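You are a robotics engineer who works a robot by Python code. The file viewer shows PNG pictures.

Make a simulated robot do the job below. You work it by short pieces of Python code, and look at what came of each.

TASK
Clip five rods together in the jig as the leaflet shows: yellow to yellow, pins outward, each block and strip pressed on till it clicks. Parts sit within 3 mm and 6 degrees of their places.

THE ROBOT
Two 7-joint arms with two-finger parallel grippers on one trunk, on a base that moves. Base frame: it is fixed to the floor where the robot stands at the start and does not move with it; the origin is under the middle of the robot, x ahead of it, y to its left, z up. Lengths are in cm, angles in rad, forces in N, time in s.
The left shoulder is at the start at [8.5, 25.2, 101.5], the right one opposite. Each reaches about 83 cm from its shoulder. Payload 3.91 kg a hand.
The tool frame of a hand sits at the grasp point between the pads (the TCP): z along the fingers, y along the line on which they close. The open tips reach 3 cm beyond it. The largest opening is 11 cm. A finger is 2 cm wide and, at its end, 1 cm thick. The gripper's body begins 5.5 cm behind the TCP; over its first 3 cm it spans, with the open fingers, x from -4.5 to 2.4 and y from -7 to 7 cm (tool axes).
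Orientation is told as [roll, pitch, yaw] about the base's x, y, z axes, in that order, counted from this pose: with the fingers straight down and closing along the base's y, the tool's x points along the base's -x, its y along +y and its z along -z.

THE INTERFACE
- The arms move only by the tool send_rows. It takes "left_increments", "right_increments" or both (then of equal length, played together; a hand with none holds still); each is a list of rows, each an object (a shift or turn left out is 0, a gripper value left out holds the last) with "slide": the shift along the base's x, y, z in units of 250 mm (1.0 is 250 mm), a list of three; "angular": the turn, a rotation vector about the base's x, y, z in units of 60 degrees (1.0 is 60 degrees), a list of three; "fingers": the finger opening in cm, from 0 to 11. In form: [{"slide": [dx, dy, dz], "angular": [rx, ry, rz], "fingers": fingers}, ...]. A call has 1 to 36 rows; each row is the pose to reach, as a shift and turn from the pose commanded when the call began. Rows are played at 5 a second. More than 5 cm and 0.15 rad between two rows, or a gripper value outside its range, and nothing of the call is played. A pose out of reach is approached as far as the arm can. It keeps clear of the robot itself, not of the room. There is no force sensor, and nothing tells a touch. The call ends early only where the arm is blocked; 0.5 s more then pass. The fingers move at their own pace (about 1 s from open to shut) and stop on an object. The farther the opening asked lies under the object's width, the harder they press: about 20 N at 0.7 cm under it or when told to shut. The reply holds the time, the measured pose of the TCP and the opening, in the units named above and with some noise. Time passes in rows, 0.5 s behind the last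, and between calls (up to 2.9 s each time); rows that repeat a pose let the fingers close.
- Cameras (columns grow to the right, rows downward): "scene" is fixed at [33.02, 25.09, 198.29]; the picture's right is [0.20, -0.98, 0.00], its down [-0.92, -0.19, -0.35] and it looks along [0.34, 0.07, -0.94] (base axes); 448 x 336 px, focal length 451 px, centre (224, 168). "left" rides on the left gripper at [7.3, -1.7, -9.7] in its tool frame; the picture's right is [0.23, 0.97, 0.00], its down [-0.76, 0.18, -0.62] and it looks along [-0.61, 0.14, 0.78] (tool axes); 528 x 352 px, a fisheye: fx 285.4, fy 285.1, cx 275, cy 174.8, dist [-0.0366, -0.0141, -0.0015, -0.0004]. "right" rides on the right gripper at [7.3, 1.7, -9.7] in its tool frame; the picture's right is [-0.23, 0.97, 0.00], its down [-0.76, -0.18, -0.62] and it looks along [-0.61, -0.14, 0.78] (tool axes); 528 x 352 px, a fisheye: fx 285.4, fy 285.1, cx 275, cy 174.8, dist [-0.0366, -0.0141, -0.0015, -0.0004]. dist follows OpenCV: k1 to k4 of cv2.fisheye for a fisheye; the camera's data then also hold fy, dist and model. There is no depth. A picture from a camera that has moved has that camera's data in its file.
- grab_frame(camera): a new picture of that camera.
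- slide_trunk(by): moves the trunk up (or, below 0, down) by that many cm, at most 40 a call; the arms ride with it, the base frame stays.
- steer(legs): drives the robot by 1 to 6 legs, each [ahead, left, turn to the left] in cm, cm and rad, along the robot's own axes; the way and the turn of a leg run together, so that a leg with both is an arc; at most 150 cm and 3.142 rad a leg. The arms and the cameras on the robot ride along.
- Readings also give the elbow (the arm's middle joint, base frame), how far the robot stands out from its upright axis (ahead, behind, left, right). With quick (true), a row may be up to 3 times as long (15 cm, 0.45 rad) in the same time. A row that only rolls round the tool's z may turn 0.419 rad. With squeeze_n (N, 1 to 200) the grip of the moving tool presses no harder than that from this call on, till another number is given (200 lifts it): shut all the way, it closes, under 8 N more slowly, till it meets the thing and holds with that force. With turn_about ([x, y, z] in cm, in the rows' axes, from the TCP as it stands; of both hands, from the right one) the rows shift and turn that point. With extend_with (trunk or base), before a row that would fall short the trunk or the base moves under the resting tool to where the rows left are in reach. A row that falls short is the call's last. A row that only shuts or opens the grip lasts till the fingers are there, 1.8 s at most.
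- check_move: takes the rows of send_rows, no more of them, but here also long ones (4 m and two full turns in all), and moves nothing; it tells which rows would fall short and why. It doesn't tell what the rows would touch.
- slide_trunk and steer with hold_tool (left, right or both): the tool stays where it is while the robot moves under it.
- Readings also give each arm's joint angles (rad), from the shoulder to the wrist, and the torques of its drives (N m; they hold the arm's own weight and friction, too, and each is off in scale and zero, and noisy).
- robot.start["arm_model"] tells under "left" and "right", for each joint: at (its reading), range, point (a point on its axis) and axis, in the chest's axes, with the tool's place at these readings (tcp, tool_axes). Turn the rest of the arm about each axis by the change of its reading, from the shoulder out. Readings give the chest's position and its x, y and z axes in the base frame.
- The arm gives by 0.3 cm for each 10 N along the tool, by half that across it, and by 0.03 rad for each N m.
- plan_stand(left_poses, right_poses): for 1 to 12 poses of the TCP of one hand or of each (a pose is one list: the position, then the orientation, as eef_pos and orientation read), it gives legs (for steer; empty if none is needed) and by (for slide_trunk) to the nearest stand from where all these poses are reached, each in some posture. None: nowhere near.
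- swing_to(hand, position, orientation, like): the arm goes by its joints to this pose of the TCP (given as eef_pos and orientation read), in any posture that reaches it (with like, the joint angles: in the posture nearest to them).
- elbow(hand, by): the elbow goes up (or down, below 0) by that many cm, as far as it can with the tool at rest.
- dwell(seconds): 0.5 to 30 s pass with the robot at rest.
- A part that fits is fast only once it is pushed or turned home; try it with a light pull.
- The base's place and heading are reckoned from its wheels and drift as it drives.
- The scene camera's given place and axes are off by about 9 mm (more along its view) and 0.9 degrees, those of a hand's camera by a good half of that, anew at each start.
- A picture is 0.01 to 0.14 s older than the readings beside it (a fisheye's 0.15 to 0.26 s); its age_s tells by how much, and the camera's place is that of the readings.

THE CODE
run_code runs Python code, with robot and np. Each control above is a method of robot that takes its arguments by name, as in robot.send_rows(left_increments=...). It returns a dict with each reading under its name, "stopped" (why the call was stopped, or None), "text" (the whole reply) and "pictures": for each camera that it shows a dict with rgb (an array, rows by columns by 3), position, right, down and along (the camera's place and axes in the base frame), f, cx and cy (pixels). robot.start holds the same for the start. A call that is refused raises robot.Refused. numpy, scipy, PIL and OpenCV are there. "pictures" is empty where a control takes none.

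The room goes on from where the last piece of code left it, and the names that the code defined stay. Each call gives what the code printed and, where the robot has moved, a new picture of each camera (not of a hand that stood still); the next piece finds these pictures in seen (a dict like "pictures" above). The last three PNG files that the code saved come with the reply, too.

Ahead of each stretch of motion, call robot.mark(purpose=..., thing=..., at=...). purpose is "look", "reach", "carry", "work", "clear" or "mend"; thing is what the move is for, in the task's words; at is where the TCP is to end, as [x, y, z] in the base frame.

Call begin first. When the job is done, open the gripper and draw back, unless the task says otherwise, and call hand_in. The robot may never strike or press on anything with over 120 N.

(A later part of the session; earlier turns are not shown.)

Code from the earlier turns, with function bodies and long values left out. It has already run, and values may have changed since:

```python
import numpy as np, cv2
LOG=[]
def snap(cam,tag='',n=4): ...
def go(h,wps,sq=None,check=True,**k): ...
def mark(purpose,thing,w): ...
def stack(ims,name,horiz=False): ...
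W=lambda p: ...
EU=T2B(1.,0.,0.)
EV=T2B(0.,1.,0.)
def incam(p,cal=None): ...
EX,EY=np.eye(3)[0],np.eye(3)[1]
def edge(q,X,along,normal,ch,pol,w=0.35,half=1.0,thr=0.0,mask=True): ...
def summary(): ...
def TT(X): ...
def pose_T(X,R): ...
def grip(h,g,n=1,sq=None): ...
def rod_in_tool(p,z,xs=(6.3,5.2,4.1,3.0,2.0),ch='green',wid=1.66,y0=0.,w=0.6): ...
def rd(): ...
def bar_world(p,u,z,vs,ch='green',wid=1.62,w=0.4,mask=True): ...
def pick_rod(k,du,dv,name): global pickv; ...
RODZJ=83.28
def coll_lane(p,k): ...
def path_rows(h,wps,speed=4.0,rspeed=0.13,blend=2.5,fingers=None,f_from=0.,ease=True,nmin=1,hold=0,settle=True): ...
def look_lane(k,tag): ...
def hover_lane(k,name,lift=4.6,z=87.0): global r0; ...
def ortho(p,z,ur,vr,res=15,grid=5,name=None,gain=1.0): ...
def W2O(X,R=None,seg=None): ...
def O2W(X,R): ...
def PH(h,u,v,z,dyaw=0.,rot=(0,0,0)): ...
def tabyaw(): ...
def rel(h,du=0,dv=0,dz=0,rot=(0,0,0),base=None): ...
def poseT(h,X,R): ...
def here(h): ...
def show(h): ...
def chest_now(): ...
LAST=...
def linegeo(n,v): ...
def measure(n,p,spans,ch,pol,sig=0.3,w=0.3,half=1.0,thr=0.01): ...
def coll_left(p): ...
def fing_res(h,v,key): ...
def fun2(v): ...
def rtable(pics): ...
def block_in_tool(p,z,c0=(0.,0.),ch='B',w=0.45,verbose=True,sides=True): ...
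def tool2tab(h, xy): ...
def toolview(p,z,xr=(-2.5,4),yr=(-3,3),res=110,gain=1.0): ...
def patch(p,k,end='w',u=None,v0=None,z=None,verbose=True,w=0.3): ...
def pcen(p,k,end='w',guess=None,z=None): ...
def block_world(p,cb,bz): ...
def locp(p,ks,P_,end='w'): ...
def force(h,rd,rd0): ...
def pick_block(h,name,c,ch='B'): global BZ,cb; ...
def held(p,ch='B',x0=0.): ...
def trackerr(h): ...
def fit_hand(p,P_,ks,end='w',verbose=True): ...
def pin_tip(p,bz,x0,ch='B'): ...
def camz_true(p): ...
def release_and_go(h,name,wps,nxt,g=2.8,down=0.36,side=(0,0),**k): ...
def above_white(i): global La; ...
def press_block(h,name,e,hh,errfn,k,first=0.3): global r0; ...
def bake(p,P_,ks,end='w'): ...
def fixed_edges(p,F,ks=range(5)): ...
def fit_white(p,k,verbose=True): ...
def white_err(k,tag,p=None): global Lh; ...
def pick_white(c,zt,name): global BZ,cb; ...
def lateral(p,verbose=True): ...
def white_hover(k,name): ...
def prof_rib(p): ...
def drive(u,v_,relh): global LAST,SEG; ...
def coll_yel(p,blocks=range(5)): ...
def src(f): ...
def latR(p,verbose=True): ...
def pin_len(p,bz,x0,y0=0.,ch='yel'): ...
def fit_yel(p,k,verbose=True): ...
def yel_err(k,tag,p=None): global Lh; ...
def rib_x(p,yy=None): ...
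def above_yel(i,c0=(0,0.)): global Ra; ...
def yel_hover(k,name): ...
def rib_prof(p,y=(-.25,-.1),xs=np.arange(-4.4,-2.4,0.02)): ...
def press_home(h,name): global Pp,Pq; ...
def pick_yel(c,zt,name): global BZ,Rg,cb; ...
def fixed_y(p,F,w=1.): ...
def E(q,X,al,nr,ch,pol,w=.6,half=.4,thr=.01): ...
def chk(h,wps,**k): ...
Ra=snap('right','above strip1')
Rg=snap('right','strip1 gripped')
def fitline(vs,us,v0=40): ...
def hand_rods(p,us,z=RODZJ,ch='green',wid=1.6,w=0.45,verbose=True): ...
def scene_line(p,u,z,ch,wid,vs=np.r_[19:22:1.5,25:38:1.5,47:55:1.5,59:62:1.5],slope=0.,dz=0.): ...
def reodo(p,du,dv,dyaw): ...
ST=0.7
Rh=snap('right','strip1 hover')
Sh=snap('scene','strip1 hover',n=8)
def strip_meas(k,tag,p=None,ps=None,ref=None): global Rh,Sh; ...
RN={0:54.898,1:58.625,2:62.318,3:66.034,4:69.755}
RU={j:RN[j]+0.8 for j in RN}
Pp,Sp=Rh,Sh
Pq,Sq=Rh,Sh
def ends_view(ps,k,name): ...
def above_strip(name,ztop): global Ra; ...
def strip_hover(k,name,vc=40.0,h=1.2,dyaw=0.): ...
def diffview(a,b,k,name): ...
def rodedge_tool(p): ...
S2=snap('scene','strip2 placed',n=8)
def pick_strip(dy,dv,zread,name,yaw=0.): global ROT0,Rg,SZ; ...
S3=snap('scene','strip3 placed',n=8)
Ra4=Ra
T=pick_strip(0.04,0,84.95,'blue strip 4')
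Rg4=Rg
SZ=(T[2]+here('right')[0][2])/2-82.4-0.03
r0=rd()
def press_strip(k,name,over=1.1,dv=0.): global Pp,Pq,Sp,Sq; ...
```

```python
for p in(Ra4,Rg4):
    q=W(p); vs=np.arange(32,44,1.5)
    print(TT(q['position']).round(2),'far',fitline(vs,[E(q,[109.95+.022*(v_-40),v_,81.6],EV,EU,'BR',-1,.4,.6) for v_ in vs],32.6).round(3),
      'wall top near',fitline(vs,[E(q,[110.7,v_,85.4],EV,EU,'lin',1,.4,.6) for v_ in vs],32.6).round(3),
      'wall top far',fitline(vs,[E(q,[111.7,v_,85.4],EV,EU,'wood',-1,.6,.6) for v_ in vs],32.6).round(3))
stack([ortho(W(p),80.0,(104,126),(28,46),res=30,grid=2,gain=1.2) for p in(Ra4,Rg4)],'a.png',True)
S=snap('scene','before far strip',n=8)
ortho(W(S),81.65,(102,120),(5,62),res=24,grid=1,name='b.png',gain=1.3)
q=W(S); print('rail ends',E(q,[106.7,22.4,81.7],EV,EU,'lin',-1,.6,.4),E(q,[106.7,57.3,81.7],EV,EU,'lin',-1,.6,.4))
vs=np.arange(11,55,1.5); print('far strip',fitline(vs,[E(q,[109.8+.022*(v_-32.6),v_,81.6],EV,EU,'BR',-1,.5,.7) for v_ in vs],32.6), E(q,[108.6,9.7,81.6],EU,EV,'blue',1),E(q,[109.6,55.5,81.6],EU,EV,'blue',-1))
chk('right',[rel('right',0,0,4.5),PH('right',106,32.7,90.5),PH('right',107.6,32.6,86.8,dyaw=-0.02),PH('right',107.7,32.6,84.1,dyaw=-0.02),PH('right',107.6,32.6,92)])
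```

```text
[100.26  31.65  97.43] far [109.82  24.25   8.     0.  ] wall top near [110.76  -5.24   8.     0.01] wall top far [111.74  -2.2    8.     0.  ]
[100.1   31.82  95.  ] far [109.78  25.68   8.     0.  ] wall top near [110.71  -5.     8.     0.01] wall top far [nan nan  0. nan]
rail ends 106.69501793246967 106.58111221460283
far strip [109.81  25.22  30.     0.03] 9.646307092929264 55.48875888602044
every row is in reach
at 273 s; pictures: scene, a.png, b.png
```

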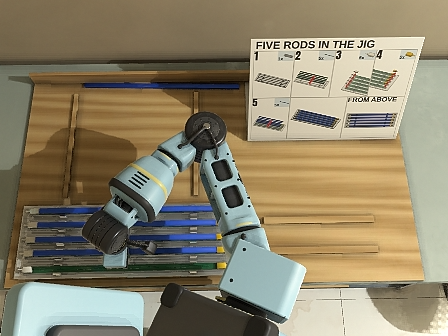

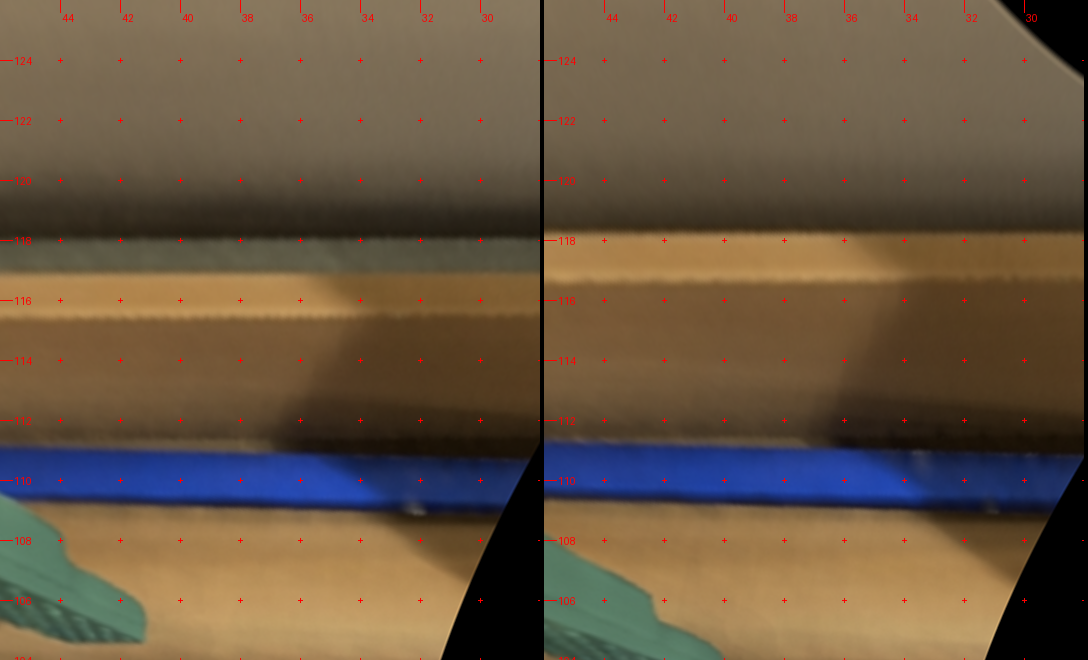

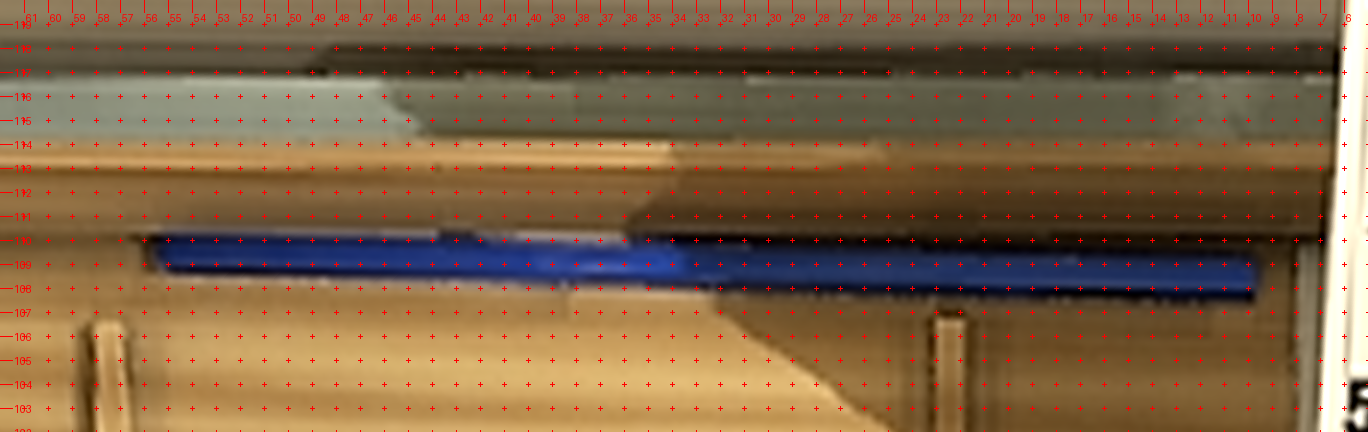

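```python
w=PH('right',107.5,32.65,86.6,dyaw=-0.023)
p=release_and_go('right','blue strip 4',[rel('right',-1.5,0.2,3.6,base=w),w],'blue strip 5',g=2.0,down=0.58,side=(-0.13,0.0))
S4=snap('scene','strip4 placed',n=8)
def far_meas(tag,y0):
    global Ra
    Ra=snap('right',tag); T,rr=pose_T(*W(Ra)['toolw']); qi=incam(Ra); zt=T[2]-81.63; xs_=np.arange(1.5,7.6,1.)
    def ed(y,ch,pol,z,w_=.5): return fitline(xs_,[y+e[1] if (e:=edge(qi,np.array([x_,y,z]),EX,EY,ch,pol,w_,.5,.02,mask=False)) else np.nan for x_ in xs_],0.)
    f=ed(y0-.7,'BR',1,zt); n=ed(y0+.7,'BR',-1,zt); wl=ed(T[0]-110.72,'lin',-1,T[2]-85.4,.4)
    print('tool',T.round(2).tolist(),rr.round(1).tolist(),'strip far',f.round(3).tolist(),'near',n.round(3).tolist(),'wall',wl.round(3).tolist())
    toolview(Ra,zt,xr=(-5,9),yr=(-8,3),res=55,gain=1.5).save('b.png')
    return f,n,wl
f,n,wl=far_meas('above strip5',-1.6)
ortho(W(S4),84.0,(52,75),(12,68),res=22,grid=2,name='a.png',gain=1.2)
```

```text
t=273.7 right T=[59.35 39.89 86.49] rot=[-1. -3.  3.] err=[ 0.03 -0.06  0.07] gap=1.28 q=[ 2.11  0.92 -1.39  2.3   1.63 -1.69  0.95] el=[ 82.  21. 102.] tq=[14.05, -0.22, 6.43, -0.34, -0.05, 0.03, 0.1]
t=274.4 right T=[59.33 39.88 86.49] rot=[ 1. -2.  3.] err=[ 0.01 -0.06  0.07] gap=1.98 q=[ 2.11  0.92 -1.39  2.3   1.63 -1.69  0.95] el=[ 82.  21. 102.] tq=[15.32, -0.5, 6.38, -1.43, -0.03, -0.09, 0.02]
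t=277.9 right T=[107.58  32.86  86.57] rot=[ -1.  -1. -22.] err=[ 0.08  0.21 -0.03] gap=1.98 q=[ 2.12  1.12 -1.35  0.76  1.42 -1.68 -0.77] el=[ 84.  14. 103.] tq=[16.16, 0.77, 5.13, 0.53, -0.1, -0.02, 0.11]
tool [107.58, 32.8, 86.55] [-0.4, -0.4, -20.3] strip far [-1.999, 5.219, 7.0, 0.003] near [-0.607, 6.428, 7.0, 0.007] wall [-2.945, -24.472, 7.0, 0.006]
at 278 s; pictures: scene, right, b.png, a.png
```

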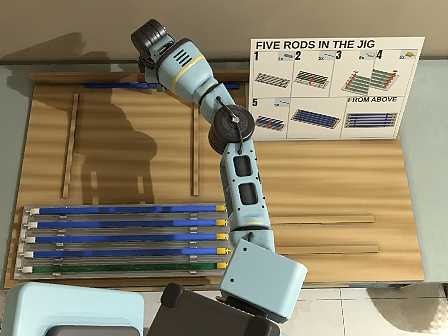

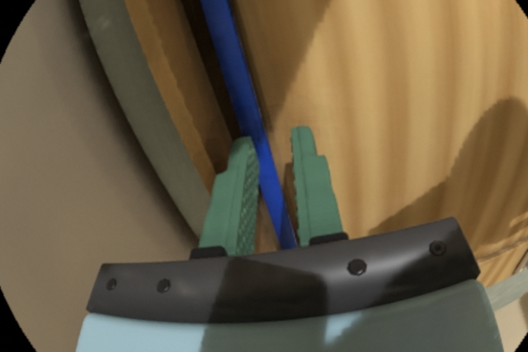

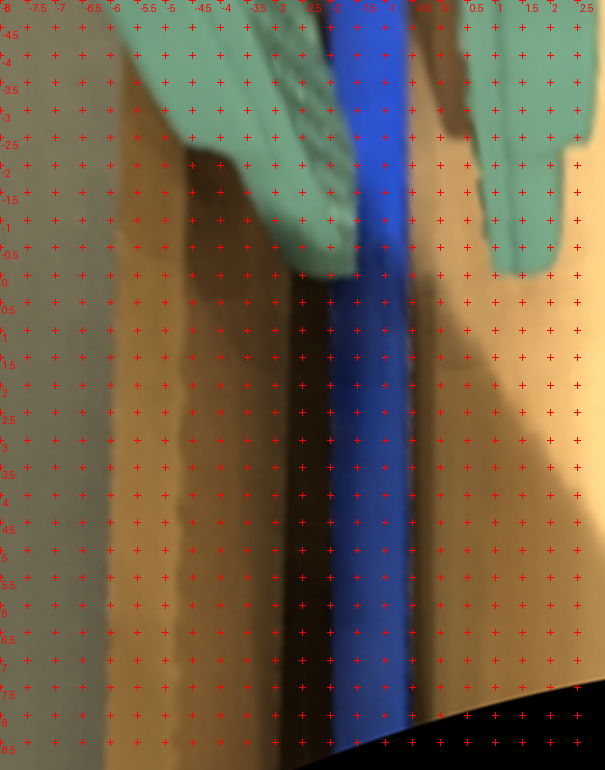

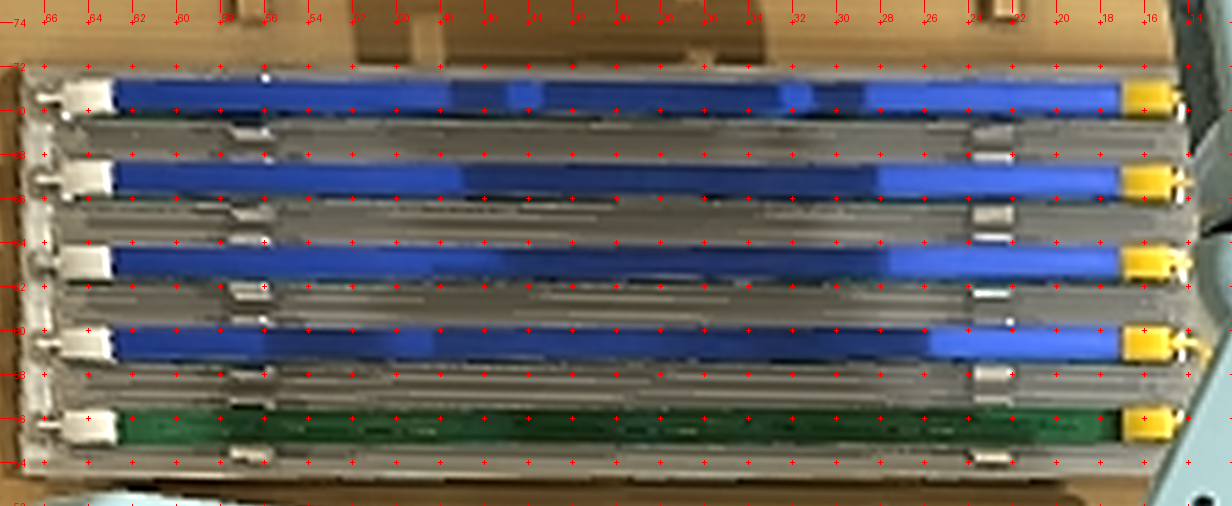

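```python
r0=rd()
mark('work','blue strip 5',rel('right',-1.75,-0.1,-2.1))
go('right',[rel('right',-0.27,-0.1,-0.6),rel('right',-0.27,-0.1,-1.6),rel('right',-0.27,-0.1,-2.1)],speed=0.55,blend=0.2,ease=False)
F=force('right',LAST,r0); print('F',F)
if F[2]<2.5:
    go('right',[rel('right',0,0,-0.15)],speed=0.3,ease=False,settle=False); F=force('right',LAST,r0); print('F',F)
f,n,wl=far_meas('strip5 touched',-1.55)
if 2<F[2]<15:
    go('right',[rel('right',-1.5,0,0)],speed=0.35,ease=False); print('F',force('right',LAST,r0))
    f,n,wl=far_meas('strip5 dragged',-1.55)
```

```text
t=279.2 right T=[107.17  32.7   84.7 ] rot=[ -1.  -3. -22.] err=[-0.06  0.15  0.2 ] gap=1.98 q=[ 2.07  1.14 -1.34  0.82  1.44 -1.64 -0.74] el=[ 84.  14. 102.] tq=[14.19, 0.66, 4.36, -0.1, -0.07, -0.1, 0.03]
F [0.23 0.32 4.11]
tool [107.15, 32.62, 84.68] [-0.7, -2.7, -21.4] strip far [-2.488, 4.217, 7.0, 0.002] near [-1.083, 6.8, 7.0, 0.012] wall [-3.494, -27.76, 7.0, 0.008]
t=280.7 right T=[105.87  32.65  84.68] rot=[  2.  -7. -21.] err=[0.14 0.1  0.18] gap=2.06 q=[ 2.05  1.19 -1.33  0.94  1.46 -1.64 -0.67] el=[ 84.  12. 102.] tq=[12.26, 1.33, 4.74, 0.08, 0.52, -0.4, 0.09]
F [2.86 1.16 5.97]
tool [105.85, 32.56, 84.67] [1.4, -6.3, -21.6] strip far [-2.575, -0.473, 7.0, 0.002] near [-1.159, 1.842, 7.0, 0.012] wall [-4.722, -29.394, 7.0, 0.004]
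at 281 s; pictures: scene, right, b.png
```

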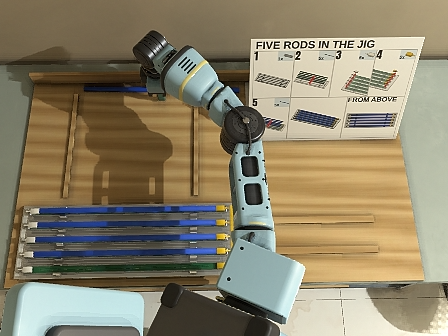

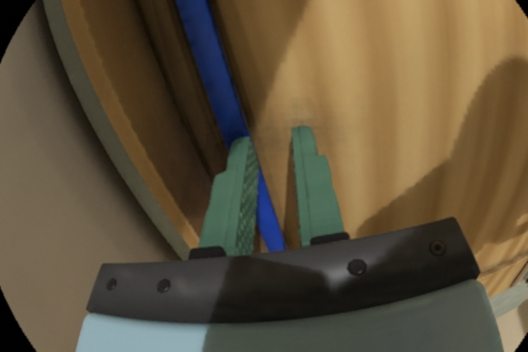

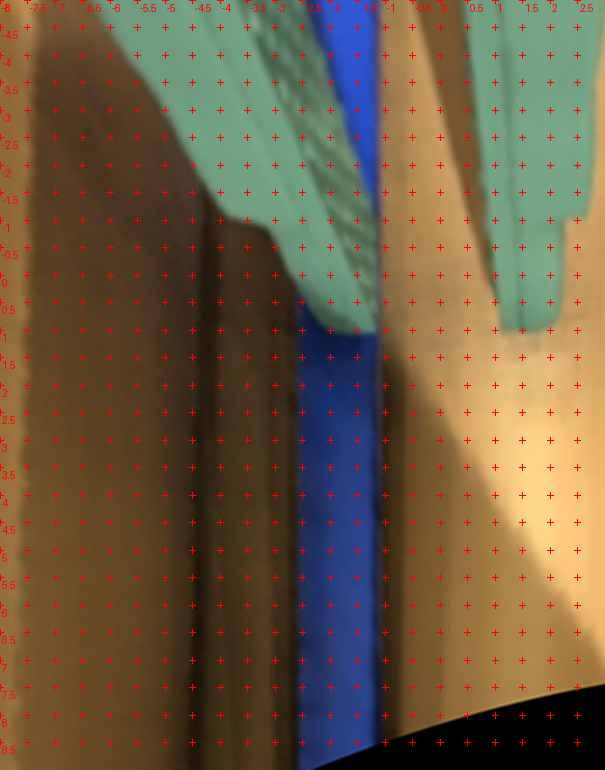

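```python
go('right',[rel('right',-0.3,0,0)],speed=0.3,ease=False); print('F',force('right',LAST,r0))
f,n,wl=far_meas('strip5 dragged more',-1.87)
yc=(f[0]+n[0])/2; print('centre',yc,'to wall',yc-wl[0],trackerr('right'))
```

```text
t=281.3 right T=[105.51  32.62  84.75] rot=[ -0.  -6. -20.] err=[0.08 0.07 0.25] gap=2.07 q=[ 2.04  1.2  -1.33  0.96  1.46 -1.64 -0.66] el=[ 84.  11. 101.] tq=[12.37, 0.81, 4.98, 0.3, 0.49, -0.38, 0.15]
F [2.92 0.71 5.72]
tool [105.56, 32.54, 84.68] [1.5, -5.3, -20.9] strip far [-2.624, 1.752, 7.0, 0.002] near [-1.215, 5.192, 7.0, 0.017] wall [-4.913, -30.189, 7.0, 0.007]
centre -1.9190856207743598 to wall 2.9939572380387753 [0.08 0.07 0.25]
at 281 s; pictures: scene, b.png
```

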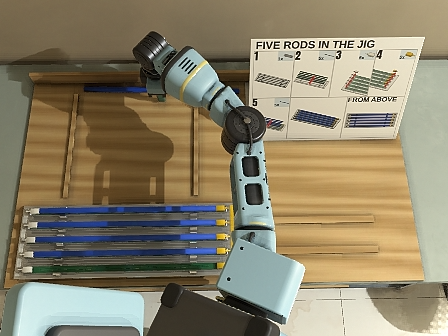

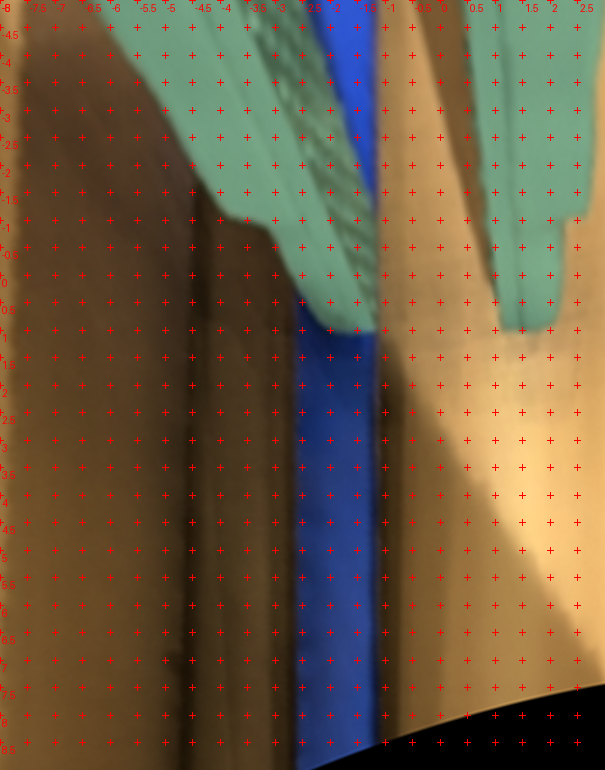

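```python
mark('reach','blue strip 5',rel('right',1.9,0,-0.35))
go('right',[rel('right',0,0,0.9),rel('right',1.88,0,0.95)],speed=0.6,blend=0.35,hold=1)
f,n,wl=far_meas('astride strip5',0.)
yc=(f[0]+n[0])/2; print('centre',yc,'to wall',yc-wl[0],trackerr('right'))
```

```text
t=283.1 right T=[107.26  32.58  85.45] rot=[ -1.   0. -22.] err=[-0.05  0.03  0.  ] gap=1.97 q=[ 2.08  1.14 -1.32  0.8   1.43 -1.67 -0.75] el=[ 84.  14. 102.] tq=[15.57, 1.59, 4.84, 0.75, -0.1, 0.03, 0.05]
tool [107.24, 32.58, 85.52] [-0.1, -0.1, -22.2] strip far [-0.971, 5.548, 7.0, 0.002] near [0.428, 6.83, 6.0, 0.009] wall [-3.356, -26.661, 7.0, 0.009]
centre -0.2715281794276351 to wall 3.084041859025321 [-0.05  0.03  0.  ]
at 283 s; pictures: scene, right, b.png
```

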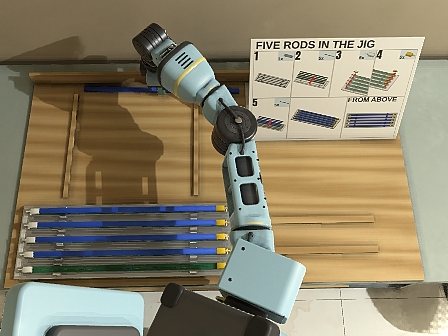

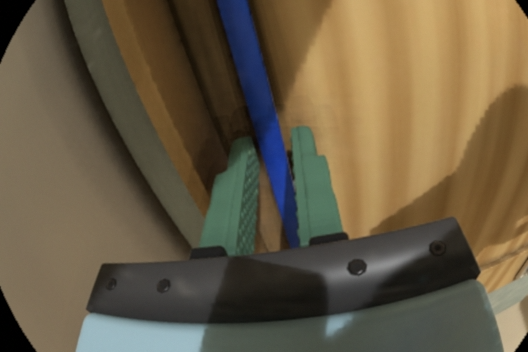

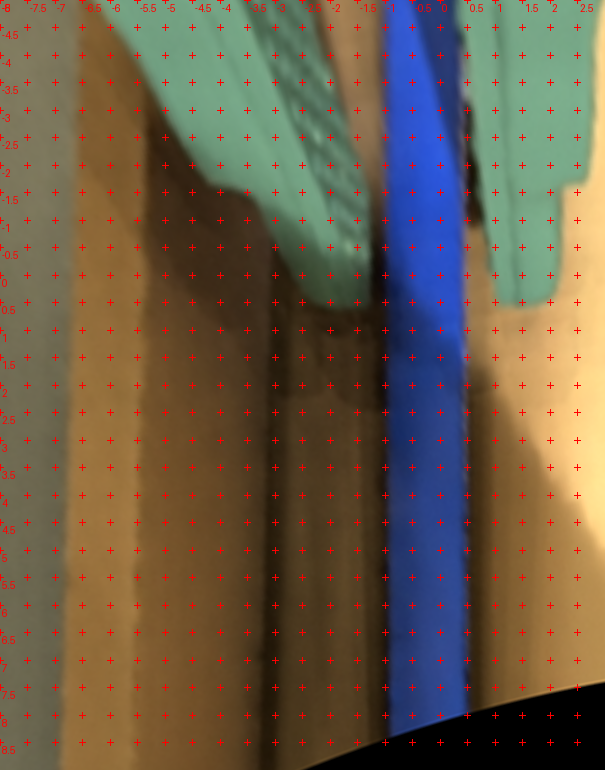

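```python
go('right',[rel('right',0.27,0.02,-0.1),rel('right',0.27,0.02,-1.28)],speed=0.45,blend=0.1,settle=False,ease=False)
print('F',force('right',LAST,r0)); assert trackerr('right')[2]<0.28
grip('right',0.); assert 1.2<LAST['right_finger_gap']<1.5
Rg=snap('right','blue strip 5 gripped'); T,rr=pose_T(*W(Rg)['toolw']); ROT0=rr[:2]/1000; print('gripped',T,rr)
SZ=(T[2]+here('right')[0][2])/2-81.6-0.03; print('SZ',SZ)
Sg=snap('scene','strip5 gripped',n=8); q=W(Sg)
print('ends',E(q,[107.1,9.7,81.6],EU,EV,'blue',1),E(q,[108.1,55.5,81.6],EU,EV,'blue',-1))
print('lane1 faces',[(round(E(W(p),[55.72,17.0,84.08],EU,EV,'R',-1),3),round(E(W(p),[55.72,63,83.28],EU,EV,'R',1),3)) for p in(S3,S4,Sg)])
for k in range(5): print(k,scene_line(Sg,RU[k],RODZJ,'green',1.66).round(3).tolist() if k==0 else '')
```

```text
t=284.4 right T=[107.58  32.42  84.15] rot=[ -1.   0. -22.] err=[ 0.   -0.15 -0.02] gap=1.97 q=[ 2.05  1.12 -1.32  0.77  1.43 -1.64 -0.77] el=[ 84.  14. 101.] tq=[15.95, 1.43, 5.31, -0.06, -0.15, 0.1, -0.01]
F [-0.96  0.35  0.22]
t=284.9 right T=[107.58  32.43  84.16] rot=[ -1.   0. -22.] err=[ 0.   -0.14 -0.01] gap=1.29 q=[ 2.05  1.12 -1.32  0.77  1.43 -1.64 -0.77] el=[ 84.  14. 101.] tq=[15.46, 1.63, 5.11, 0.48, -0.06, 0.05, 0.05]
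gripped [107.61  32.46  84.18] [  0.31   0.41 -22.81]
SZ 2.5375989662377676
ends 9.69436652681646 55.406959008976756
lane1 faces [(np.float64(16.98), np.float64(63.077)), (np.float64(16.98), np.float64(63.07)), (np.float64(16.981), np.float64(63.07))]
0 [[54.947, 0.325, 18.0, 0.041], [56.531, -2.166, 18.0, 0.027]]
1 
2 
3 
4
at 285 s; pictures: scene, right
```

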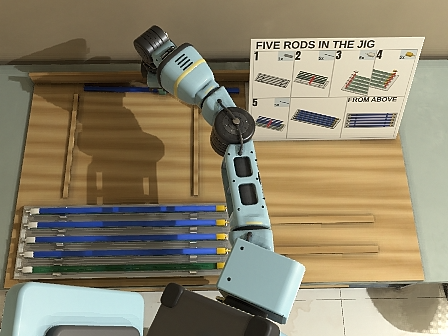

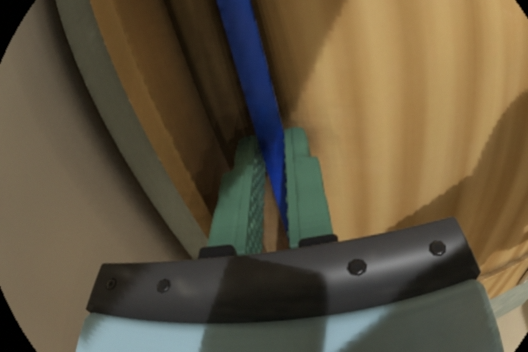

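```python
w=PH('right',RN[0]+0.82,39.78,RODZJ+ST+SZ+0.05+1.1,dyaw=-0.001,rot=(ROT0[0]-0.001,0,0))
mark('carry','blue strip 5',rel('right',0,0,-1.1,base=w))
go('right',[rel('right',0,0,6.8),PH('right',99,36.5,92,dyaw=-0.015),rel('right',0,0,3.2,base=w),w],speed=4.0,blend=2.6,hold=1)
m=strip_meas(0,'blue strip 5 hover')
ortho(W(Sh),84.08,(RU[0]-5,RU[0]+7),(12,68),res=24,grid=2,name='b.png',gain=1.3)
q=W(Rh); vs=np.arange(32,46,1.5)
print('plate near',fitline(vs,[E(q,[53.62,v_,81.86],EV,EU,'wood',-1,.4,.7) for v_ in vs]),'strip4 far',fitline(vs,[E(q,[60.1,v_,83.98],EV,EU,'BR',-1,.4,.7) for v_ in vs[:6]]))
toolview(Rh,SZ+ST+1.1,xr=(-6,9),yr=(-6,4),res=60,gain=1.5).save('a.png')
```

```text
t=289.2 right T=[55.8  39.84 87.65] rot=[-3.  3. -5.] err=[ 0.08  0.06 -0.02] gap=1.29 q=[ 2.14  0.83 -1.39  2.33  1.68 -1.7   1.08] el=[ 81.  24. 102.] tq=[15.15, 0.18, 6.56, -1.62, 0.02, -0.03, 0.01]
blue strip 5 hover: tool [55.79, 39.77, 87.62] [-1.5, 3.5, -4.1] cam off [0.0, 0.0] height 1.10 | du map -0.048 direct -0.028 (slope -6.4) sy 0.049 | dyaw hand 5.5 scene slope 11.8 | ends 17.06 62.88 centre 39.97
Traceback (most recent call last):
  File "code158", line 7, in <module>
    print('plate near',fitline(vs,[E(q,[53.62,v_,81.86],EV,EU,'wood',-1,.4,.7) for v_ in vs]),'strip4 far',fitline(vs,[E(q,[60.1,v_,83.98],EV,EU,'BR',-1,.4,.7) for v_ in vs[:6]]))
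                                                                                                           ~~~~~~~^^^^^^^^^^^^^^^^^^^^^^^^^^^^^^^^^^^^^^^^^^^^^^^^^^^^^^^^^^^^^^^^
  File "code130", line 5, in fitline
    c=np.polyfit(vs[ok]-v0,us[ok],1); r=us-np.polyval(c,vs-v0); s=max(0.02,1.5*np.median(np.abs(r[ok]))); ok=np.isfinite(us)&(np.abs(r)<2.5*s)
                 ~~^^^^
IndexError: boolean index did not match indexed array along axis 0; size of axis is 10 but size of corresponding boolean axis is 6
at 289 s; pictures: scene, right, b.png
```

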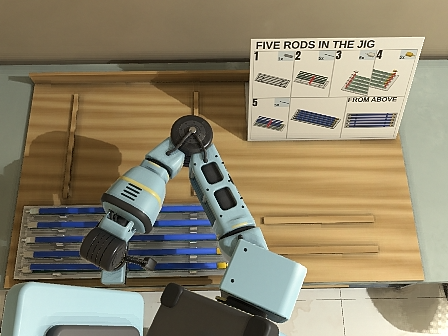

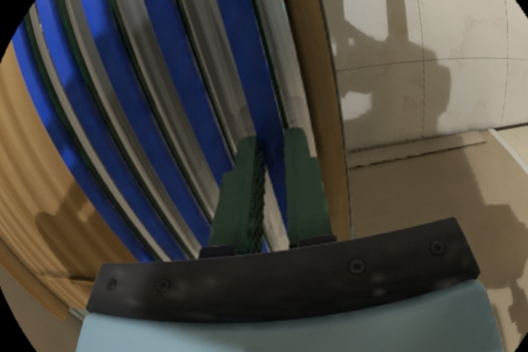

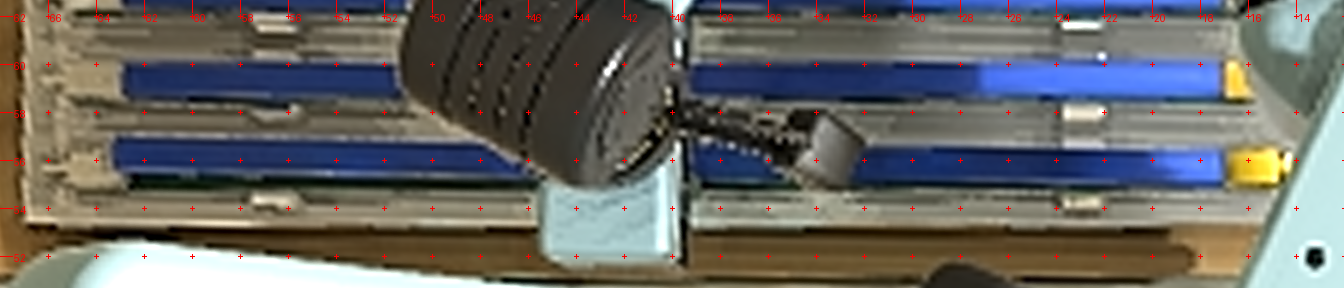

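```python
def strip_in_tool(p):
    qi=incam(p); xs_=np.arange(-5,7.6,1.)
    far=np.array([-.7+e[1] if (e:=edge(qi,np.array([x,-.7,SZ]),EX,EY,'blue',1,.3,.5,.02,mask=False)) else np.nan for x in xs_])
    near=np.array([.7+e[1] if (e:=edge(qi,np.array([x,.7,SZ]),EX,EY,'BR',-1,.2,.5,.02,mask=False)) else np.nan for x in xs_[7:]])
    print(p['tag'],'far',far.round(3).tolist(),fitline(xs_,far,0).round(3),'near',near.round(3).tolist(),fitline(xs_[7:],near,0).round(3))
for p in(Rg,Rh,[p for p in LOG if p['tag']=='blue strip 4 hover' and p['cam']=='right'][0]): strip_in_tool(p)
q=W(Rh); vs=np.arange(32,46,1.5)
print('plate near',fitline(vs,[E(q,[53.62,v_,81.86],EV,EU,'wood',-1,.4,.7) for v_ in vs]),'strip4 far',fitline(vs[:6],[E(q,[60.1,v_,83.98],EV,EU,'BR',-1,.4,.7) for v_ in vs[:6]]))
q=W(Sh); vs=np.r_[18:30:1.,48:62.5:1.]
print([round(E(q,[56.5+.012*(v_-40),v_,85.1],EV,EU,'BR',-1,.5,.5),2) for v_ in vs])
print([round(E(q,[60.2,v_,84],EV,EU,'BR',-1,.5,.5),2) for v_ in vs])
toolview(Rh,SZ+ST+1.1,xr=(-6,9),yr=(-6,4),res=60,gain=1.5).save('a.png')
```

```text
blue strip 5 gripped far [-0.714, -0.716, -0.696, -0.681, -0.671, -0.667, -0.681, -0.685, -0.677, -0.67, -0.665, -0.657, -0.652] [-0.68  4.34 13.    0.01] near [0.717, 0.723, 0.732, 0.743, 0.742, 0.755] [0.7  7.38 6.   0.  ]
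blue strip 5 hover far [-0.689, -0.681, -0.675, -0.671, -0.64, -0.629, -0.679, -0.656, -0.654, -0.643, -0.64, -0.64, -0.637] [-0.66  3.77 13.    0.01] near [0.685, 0.694, 0.738, 0.76, 0.735, 0.765] [ 0.66 15.69  6.    0.01]
blue strip 4 hover far [-0.679, -0.679, -0.675, -0.676, -0.646, -0.652, -0.698, -0.677, -0.678, -0.677, -0.673, -0.672, -0.677] [-0.67 -0.21 13.    0.01] near [0.671, 0.673, 0.703, 0.691, 0.704, 0.734] [ 0.65 11.3   6.    0.01]
plate near [53.53 -9.46  9.    0.03] strip4 far [60.1  -4.31  6.    0.  ]
[np.float64(56.29), np.float64(56.28), np.float64(56.3), np.float64(56.29), np.float64(56.31), np.float64(56.33), np.float64(56.34), np.float64(56.35), np.float64(56.36), np.float64(56.39), np.float64(56.42), np.float64(56.42), np.float64(56.57), np.float64(56.61), np.float64(56.61), np.float64(56.64), np.float64(56.65), np.float64(56.67), np.float64(56.69), np.float64(56.72), np.float64(56.74), np.float64(56.76), np.float64(56.76), np.float64(56.75), np.float64(56.78), np.float64(56.8), np.float64(56.82)]
[np.float64(60.16), np.float64(60.17), np.float64(60.18), np.float64(60.17), np.float64(60.17), np.float64(60.14), np.float64(60.14), np.float64(60.12), np.float64(60.11), np.float64(60.12), np.float64(60.12), np.float64(60.11), nan, nan, nan, np.float64(60.12), np.float64(60.06), np.float64(60.08), np.float64(60.11), np.float64(60.11), np.float64(60.13), np.float64(60.16), np.float64(60.15), np.float64(60.11), np.float64(60.12), np.float64(60.13), np.float64(60.11)]
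at 289 s; pictures: a.png
```

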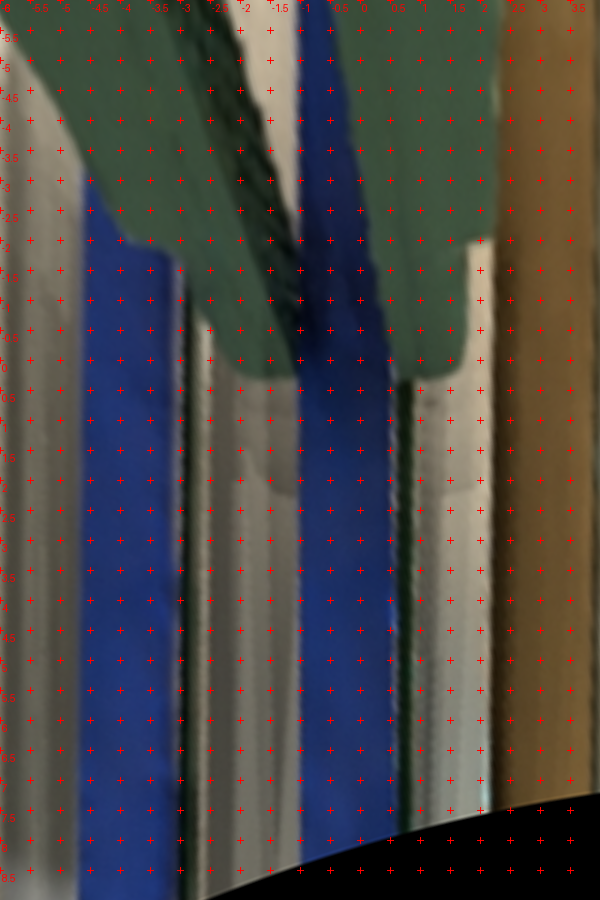

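```python
r0=rd()
mark('work','blue strip 5',rel('right',-0.05,0.07,-1.1))
go('right',[rel('right',-0.05,0.07,-0.15,rot=(0,0,0.0105))],speed=0.25,ease=False,hold=1,nmin=2)
m=strip_meas(0,'strip5 low'); strip_in_tool(Rh)
q=W(Sh); vs=np.r_[18:30:1.,49:62.5:1.]
print(fitline(vs,[E(q,[56.5,v_,84.95],EV,EU,'BR',-1,.5,.5) for v_ in vs]))
ortho(W(Sh),84.08,(RU[0]-5,RU[0]+7),(12,68),res=24,grid=2,name='b.png',gain=1.3)
ends_view([Sh],0,'a.png')
```

```text
t=290.1 right T=[55.69 39.94 87.51] rot=[-0.  4. 11.] err=[ 0.02  0.09 -0.01] gap=1.29 q=[ 2.14  0.82 -1.39  2.33  1.67 -1.7   1.07] el=[ 81.  24. 102.] tq=[14.26, -0.65, 6.27, -1.24, 0.0, 0.03, 0.05]
strip5 low: tool [55.7, 39.92, 87.45] [1.1, 4.4, 11.4] cam off [0.0, 0.0] height 0.93 | du map 0.046 direct 0.038 (slope 2.9) sy 0.046 | dyaw hand -10.0 scene slope -4.0 | ends 17.19 62.99 centre 40.09
strip5 low far [-0.687, -0.681, -0.676, -0.672, -0.64, -0.636, -0.683, -0.653, -0.651, -0.642, -0.645, -0.642, -0.64] [-0.66  3.55 13.    0.01] near [0.685, 0.69, 0.733, 0.719, 0.735, 0.752] [ 0.66 12.96  6.    0.01]
[56.43 -3.99 25.    0.02]
at 290 s; pictures: scene, b.png, a.png
```

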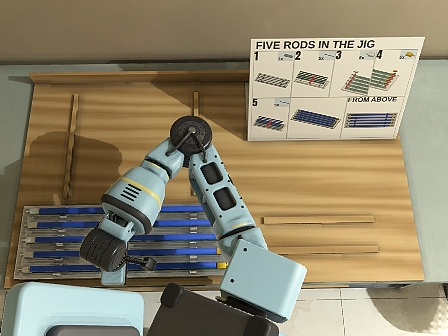

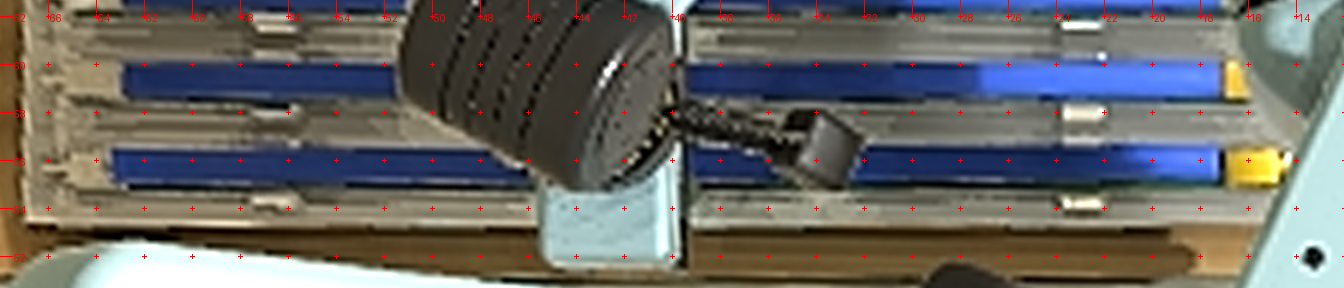

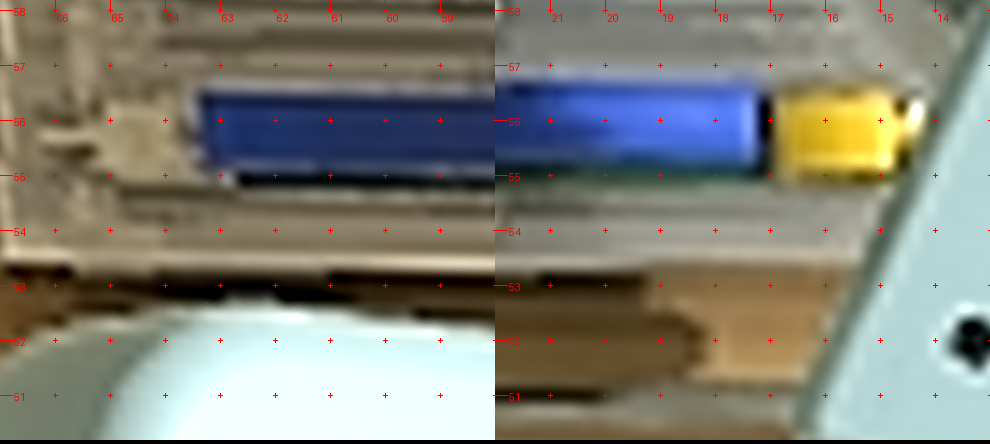

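```python
go('right',[rel('right',-0.01,-0.05,-0.15,rot=(0,0,-0.002)),rel('right',-0.01,-0.05,-0.98,rot=(0,0,-0.002))],speed=0.28,blend=0.05,ease=False,hold=1)
m=strip_meas(0,'strip5 touch'); print('F',force('right',LAST,r0)); strip_in_tool(Rh); print(rodedge_tool(Rh))
ends_view([Sh],0,'b.png')
toolview(Rh,SZ+ST,xr=(-6,9),yr=(-6,4),res=60,gain=1.5).save('a.png')
```

```text
t=291.5 right T=[55.69 39.82 87.02] rot=[ 3. -2.  9.] err=[0.03 0.02 0.48] gap=1.29 q=[ 2.13  0.82 -1.4   2.33  1.65 -1.69  1.07] el=[ 81.  24. 102.] tq=[11.44, -1.03, 3.54, -1.08, 0.13, -0.05, 0.07]
strip5 touch: tool [55.69, 39.77, 86.96] [3.5, -0.2, 9.0] cam off [0.0, 0.0] height 0.44 | du map 0.052 direct 0.057 (slope 4.8) sy 0.045 | dyaw hand -7.6 scene slope -1.0 | ends 17.17 63.14 centre 40.15
F [ 1.13  0.41 11.63]
strip5 touch far [-0.694, -0.686, -0.682, -0.675, -0.644, -0.646, -0.676, -0.65, -0.652, -0.646, -0.645, -0.638, -0.634] [-0.66  4.47 13.    0.01] near [0.683, 0.695, 0.734, 0.716, 0.732, 0.739] [ 0.67 10.71  6.    0.01]
[1.509, 1.494, 1.499, 1.504, 1.505, 1.503, nan]
at 292 s; pictures: scene, right, b.png, a.png
```

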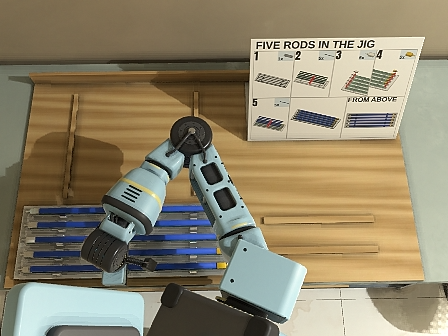

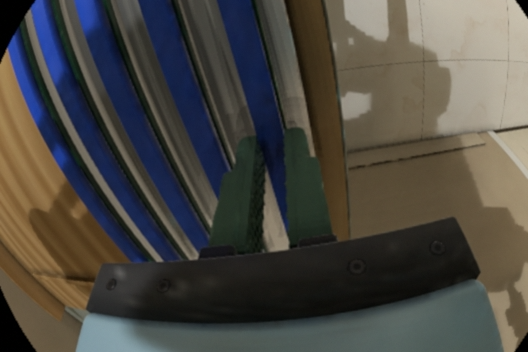

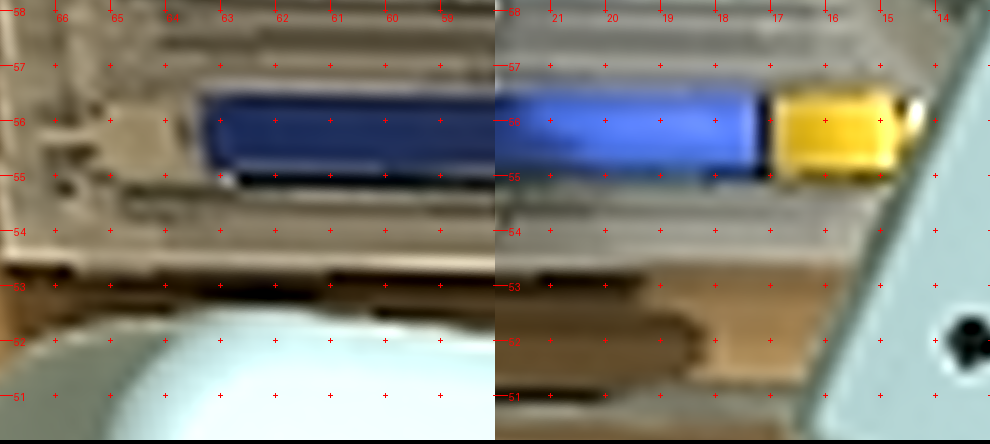

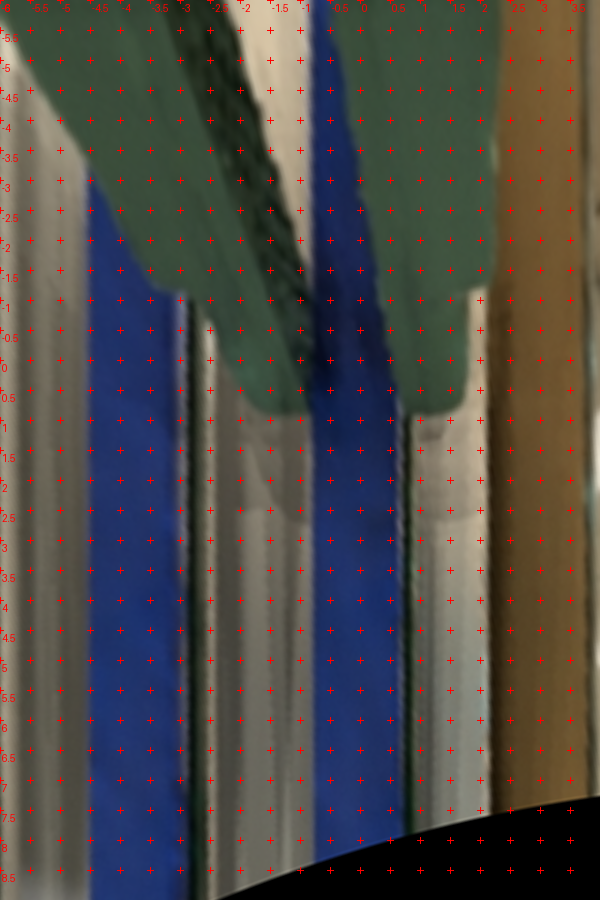

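```python
mark('mend','blue strip 5',rel('right',0,-0.2,0))
go('right',[rel('right',0,0,0.55),rel('right',0,-0.19,0.58)],speed=0.3,blend=0.05,ease=False,hold=1)
m=strip_meas(0,'strip5 slid'); print('F',force('right',LAST,r0)); strip_in_tool(Rh); print(rodedge_tool(Rh))
ends_view([Sh],0,'b.png')
```

```text
t=292.6 right T=[55.83 39.84 87.08] rot=[-3.  2.  6.] err=[ 0.17  0.23 -0.04] gap=1.29 q=[ 2.13  0.83 -1.39  2.34  1.66 -1.7   1.08] el=[ 81.  24. 102.] tq=[15.23, 0.08, 6.26, -1.21, 0.03, -0.17, 0.06]
strip5 slid: tool [55.86, 39.74, 87.07] [-3.0, 2.0, 6.9] cam off [0.0, 0.0] height 0.55 | du map -0.117 direct -0.034 (slope 5.2) sy 0.045 | dyaw hand -5.5 scene slope -1.2 | ends 16.93 62.87 centre 39.90
F [-0.32  0.59  0.12]
strip5 slid far [-0.694, -0.684, -0.681, -0.674, -0.643, -0.649, -0.67, -0.653, -0.648, -0.643, -0.646, -0.64, -0.636] [-0.66  4.3  13.    0.01] near [0.684, 0.69, 0.725, 0.723, 0.739, 0.74] [ 0.66 12.07  6.    0.01]
[1.595, 1.583, 1.584, 1.591, 1.591, 1.593, nan]
at 293 s; pictures: scene, b.png
```

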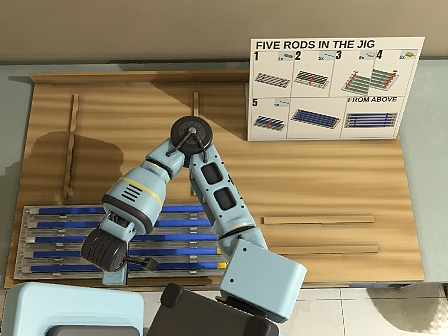

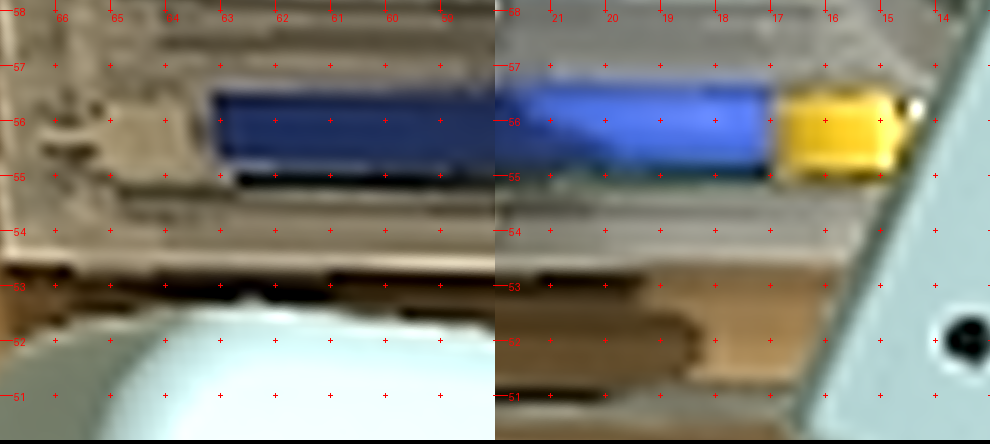

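```python
mark('work','blue strip 5',rel('right',0,0,-0.55))
go('right',[rel('right',0.0,0.02,-0.6)],speed=0.25,ease=False,hold=1)
m=strip_meas(0,'strip5 touch2'); print('F',force('right',LAST,r0)); print(rodedge_tool(Rh))
ends_view([Sh],0,'b.png')
```

```text
t=293.7 right T=[55.67 39.86 86.67] rot=[-9.  1.  8.] err=[0.01 0.23 0.15] gap=1.29 q=[ 2.12  0.82 -1.4   2.33  1.65 -1.7   1.08] el=[ 81.  24. 102.] tq=[13.08, 0.46, 5.33, -0.01, 0.25, -0.1, -0.05]
strip5 touch2: tool [55.69, 39.81, 86.65] [-8.7, 1.0, 7.5] cam off [0.0, 0.0] height 0.13 | du map 0.043 direct 0.047 (slope 4.1) sy 0.039 | dyaw hand -6.1 scene slope -2.1 | ends 16.96 62.97 centre 39.96
F [0.51 2.01 4.97]
[1.489, 1.478, 1.477, 1.479, 1.48, 1.482, nan]
at 294 s; pictures: scene, right, b.png
```

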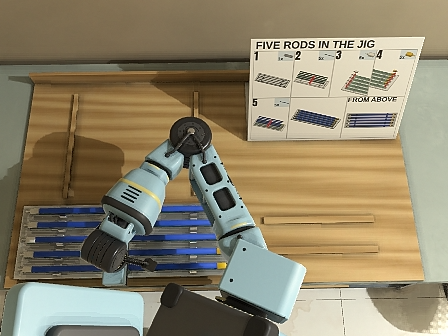

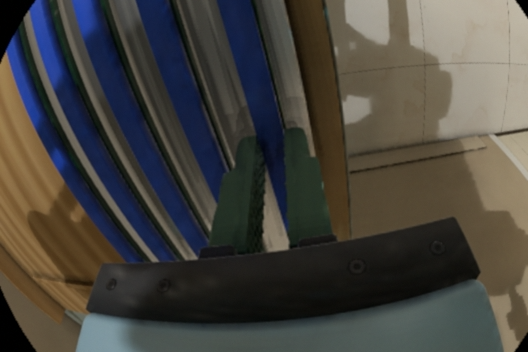

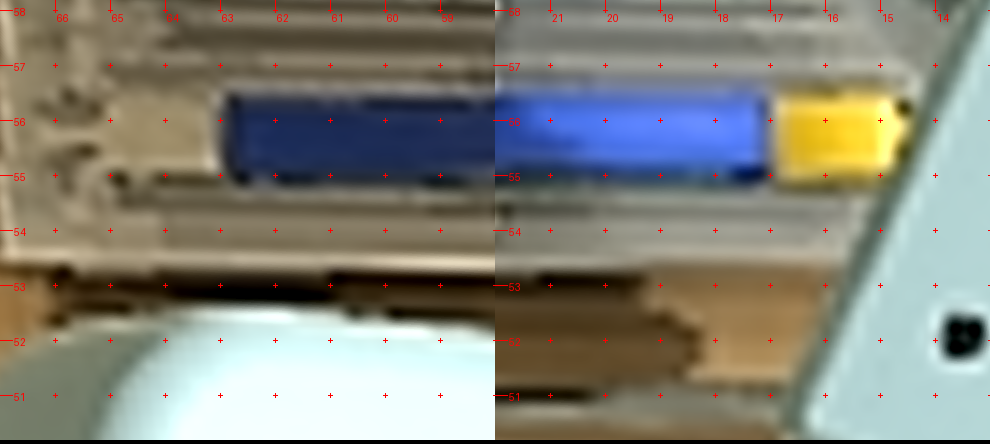

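```python
_=press_strip(0,'strip5',over=1.1,dv=0.05)
```

```text
t=294.8 right T=[55.74 39.89 86.54] rot=[1. 0. 8.] err=[0.09 0.21 0.97] gap=1.29 q=[ 2.12  0.82 -1.4   2.34  1.64 -1.69  1.08] el=[ 81.  24. 101.] tq=[7.76, -0.19, 0.76, -1.28, -0.24, 0.46, -0.07]
F [ 1.67 -2.29 24.51]
strip5 pressed: tool [55.68, 39.8, 86.49] [1.3, 0.1, 8.0] cam off [0.0, 0.0] height -0.03 | du map 0.033 direct 0.025 (slope 2.1) sy 0.018 | dyaw hand -6.6 scene slope -2.4 | ends 16.96 63.02 centre 39.99
t=295.9 right T=[55.78 39.84 87.19] rot=[-4.  3. 11.] err=[0.13 0.12 0.1 ] gap=1.29 q=[ 2.13  0.82 -1.38  2.33  1.66 -1.7   1.08] el=[ 81.  23. 102.] tq=[14.86, -0.66, 5.74, -1.66, -0.02, 0.03, 0.01]
F [ 0.64 -0.46  2.1 ]
strip5 pulled: tool [55.79, 39.76, 87.15] [-4.4, 2.1, 10.5] cam off [0.0, 0.0] height 0.63 | du map -0.070 direct 0.087 (slope 2.7) sy 0.021 | dyaw hand -9.1 scene slope -4.1 | ends 16.95 62.86 centre 39.90
[1.49, 1.487, 1.483, 1.49, 1.49, 1.495, nan]
[1.495, 1.484, 1.485, 1.496, 1.497, 1.501, nan]
white outer 65.24 yellow far 56.4 yellow near 55.02
white outer 65.55 yellow far 56.61 yellow near 55.17
at 296 s; pictures: scene, right, b.png, a.png
```

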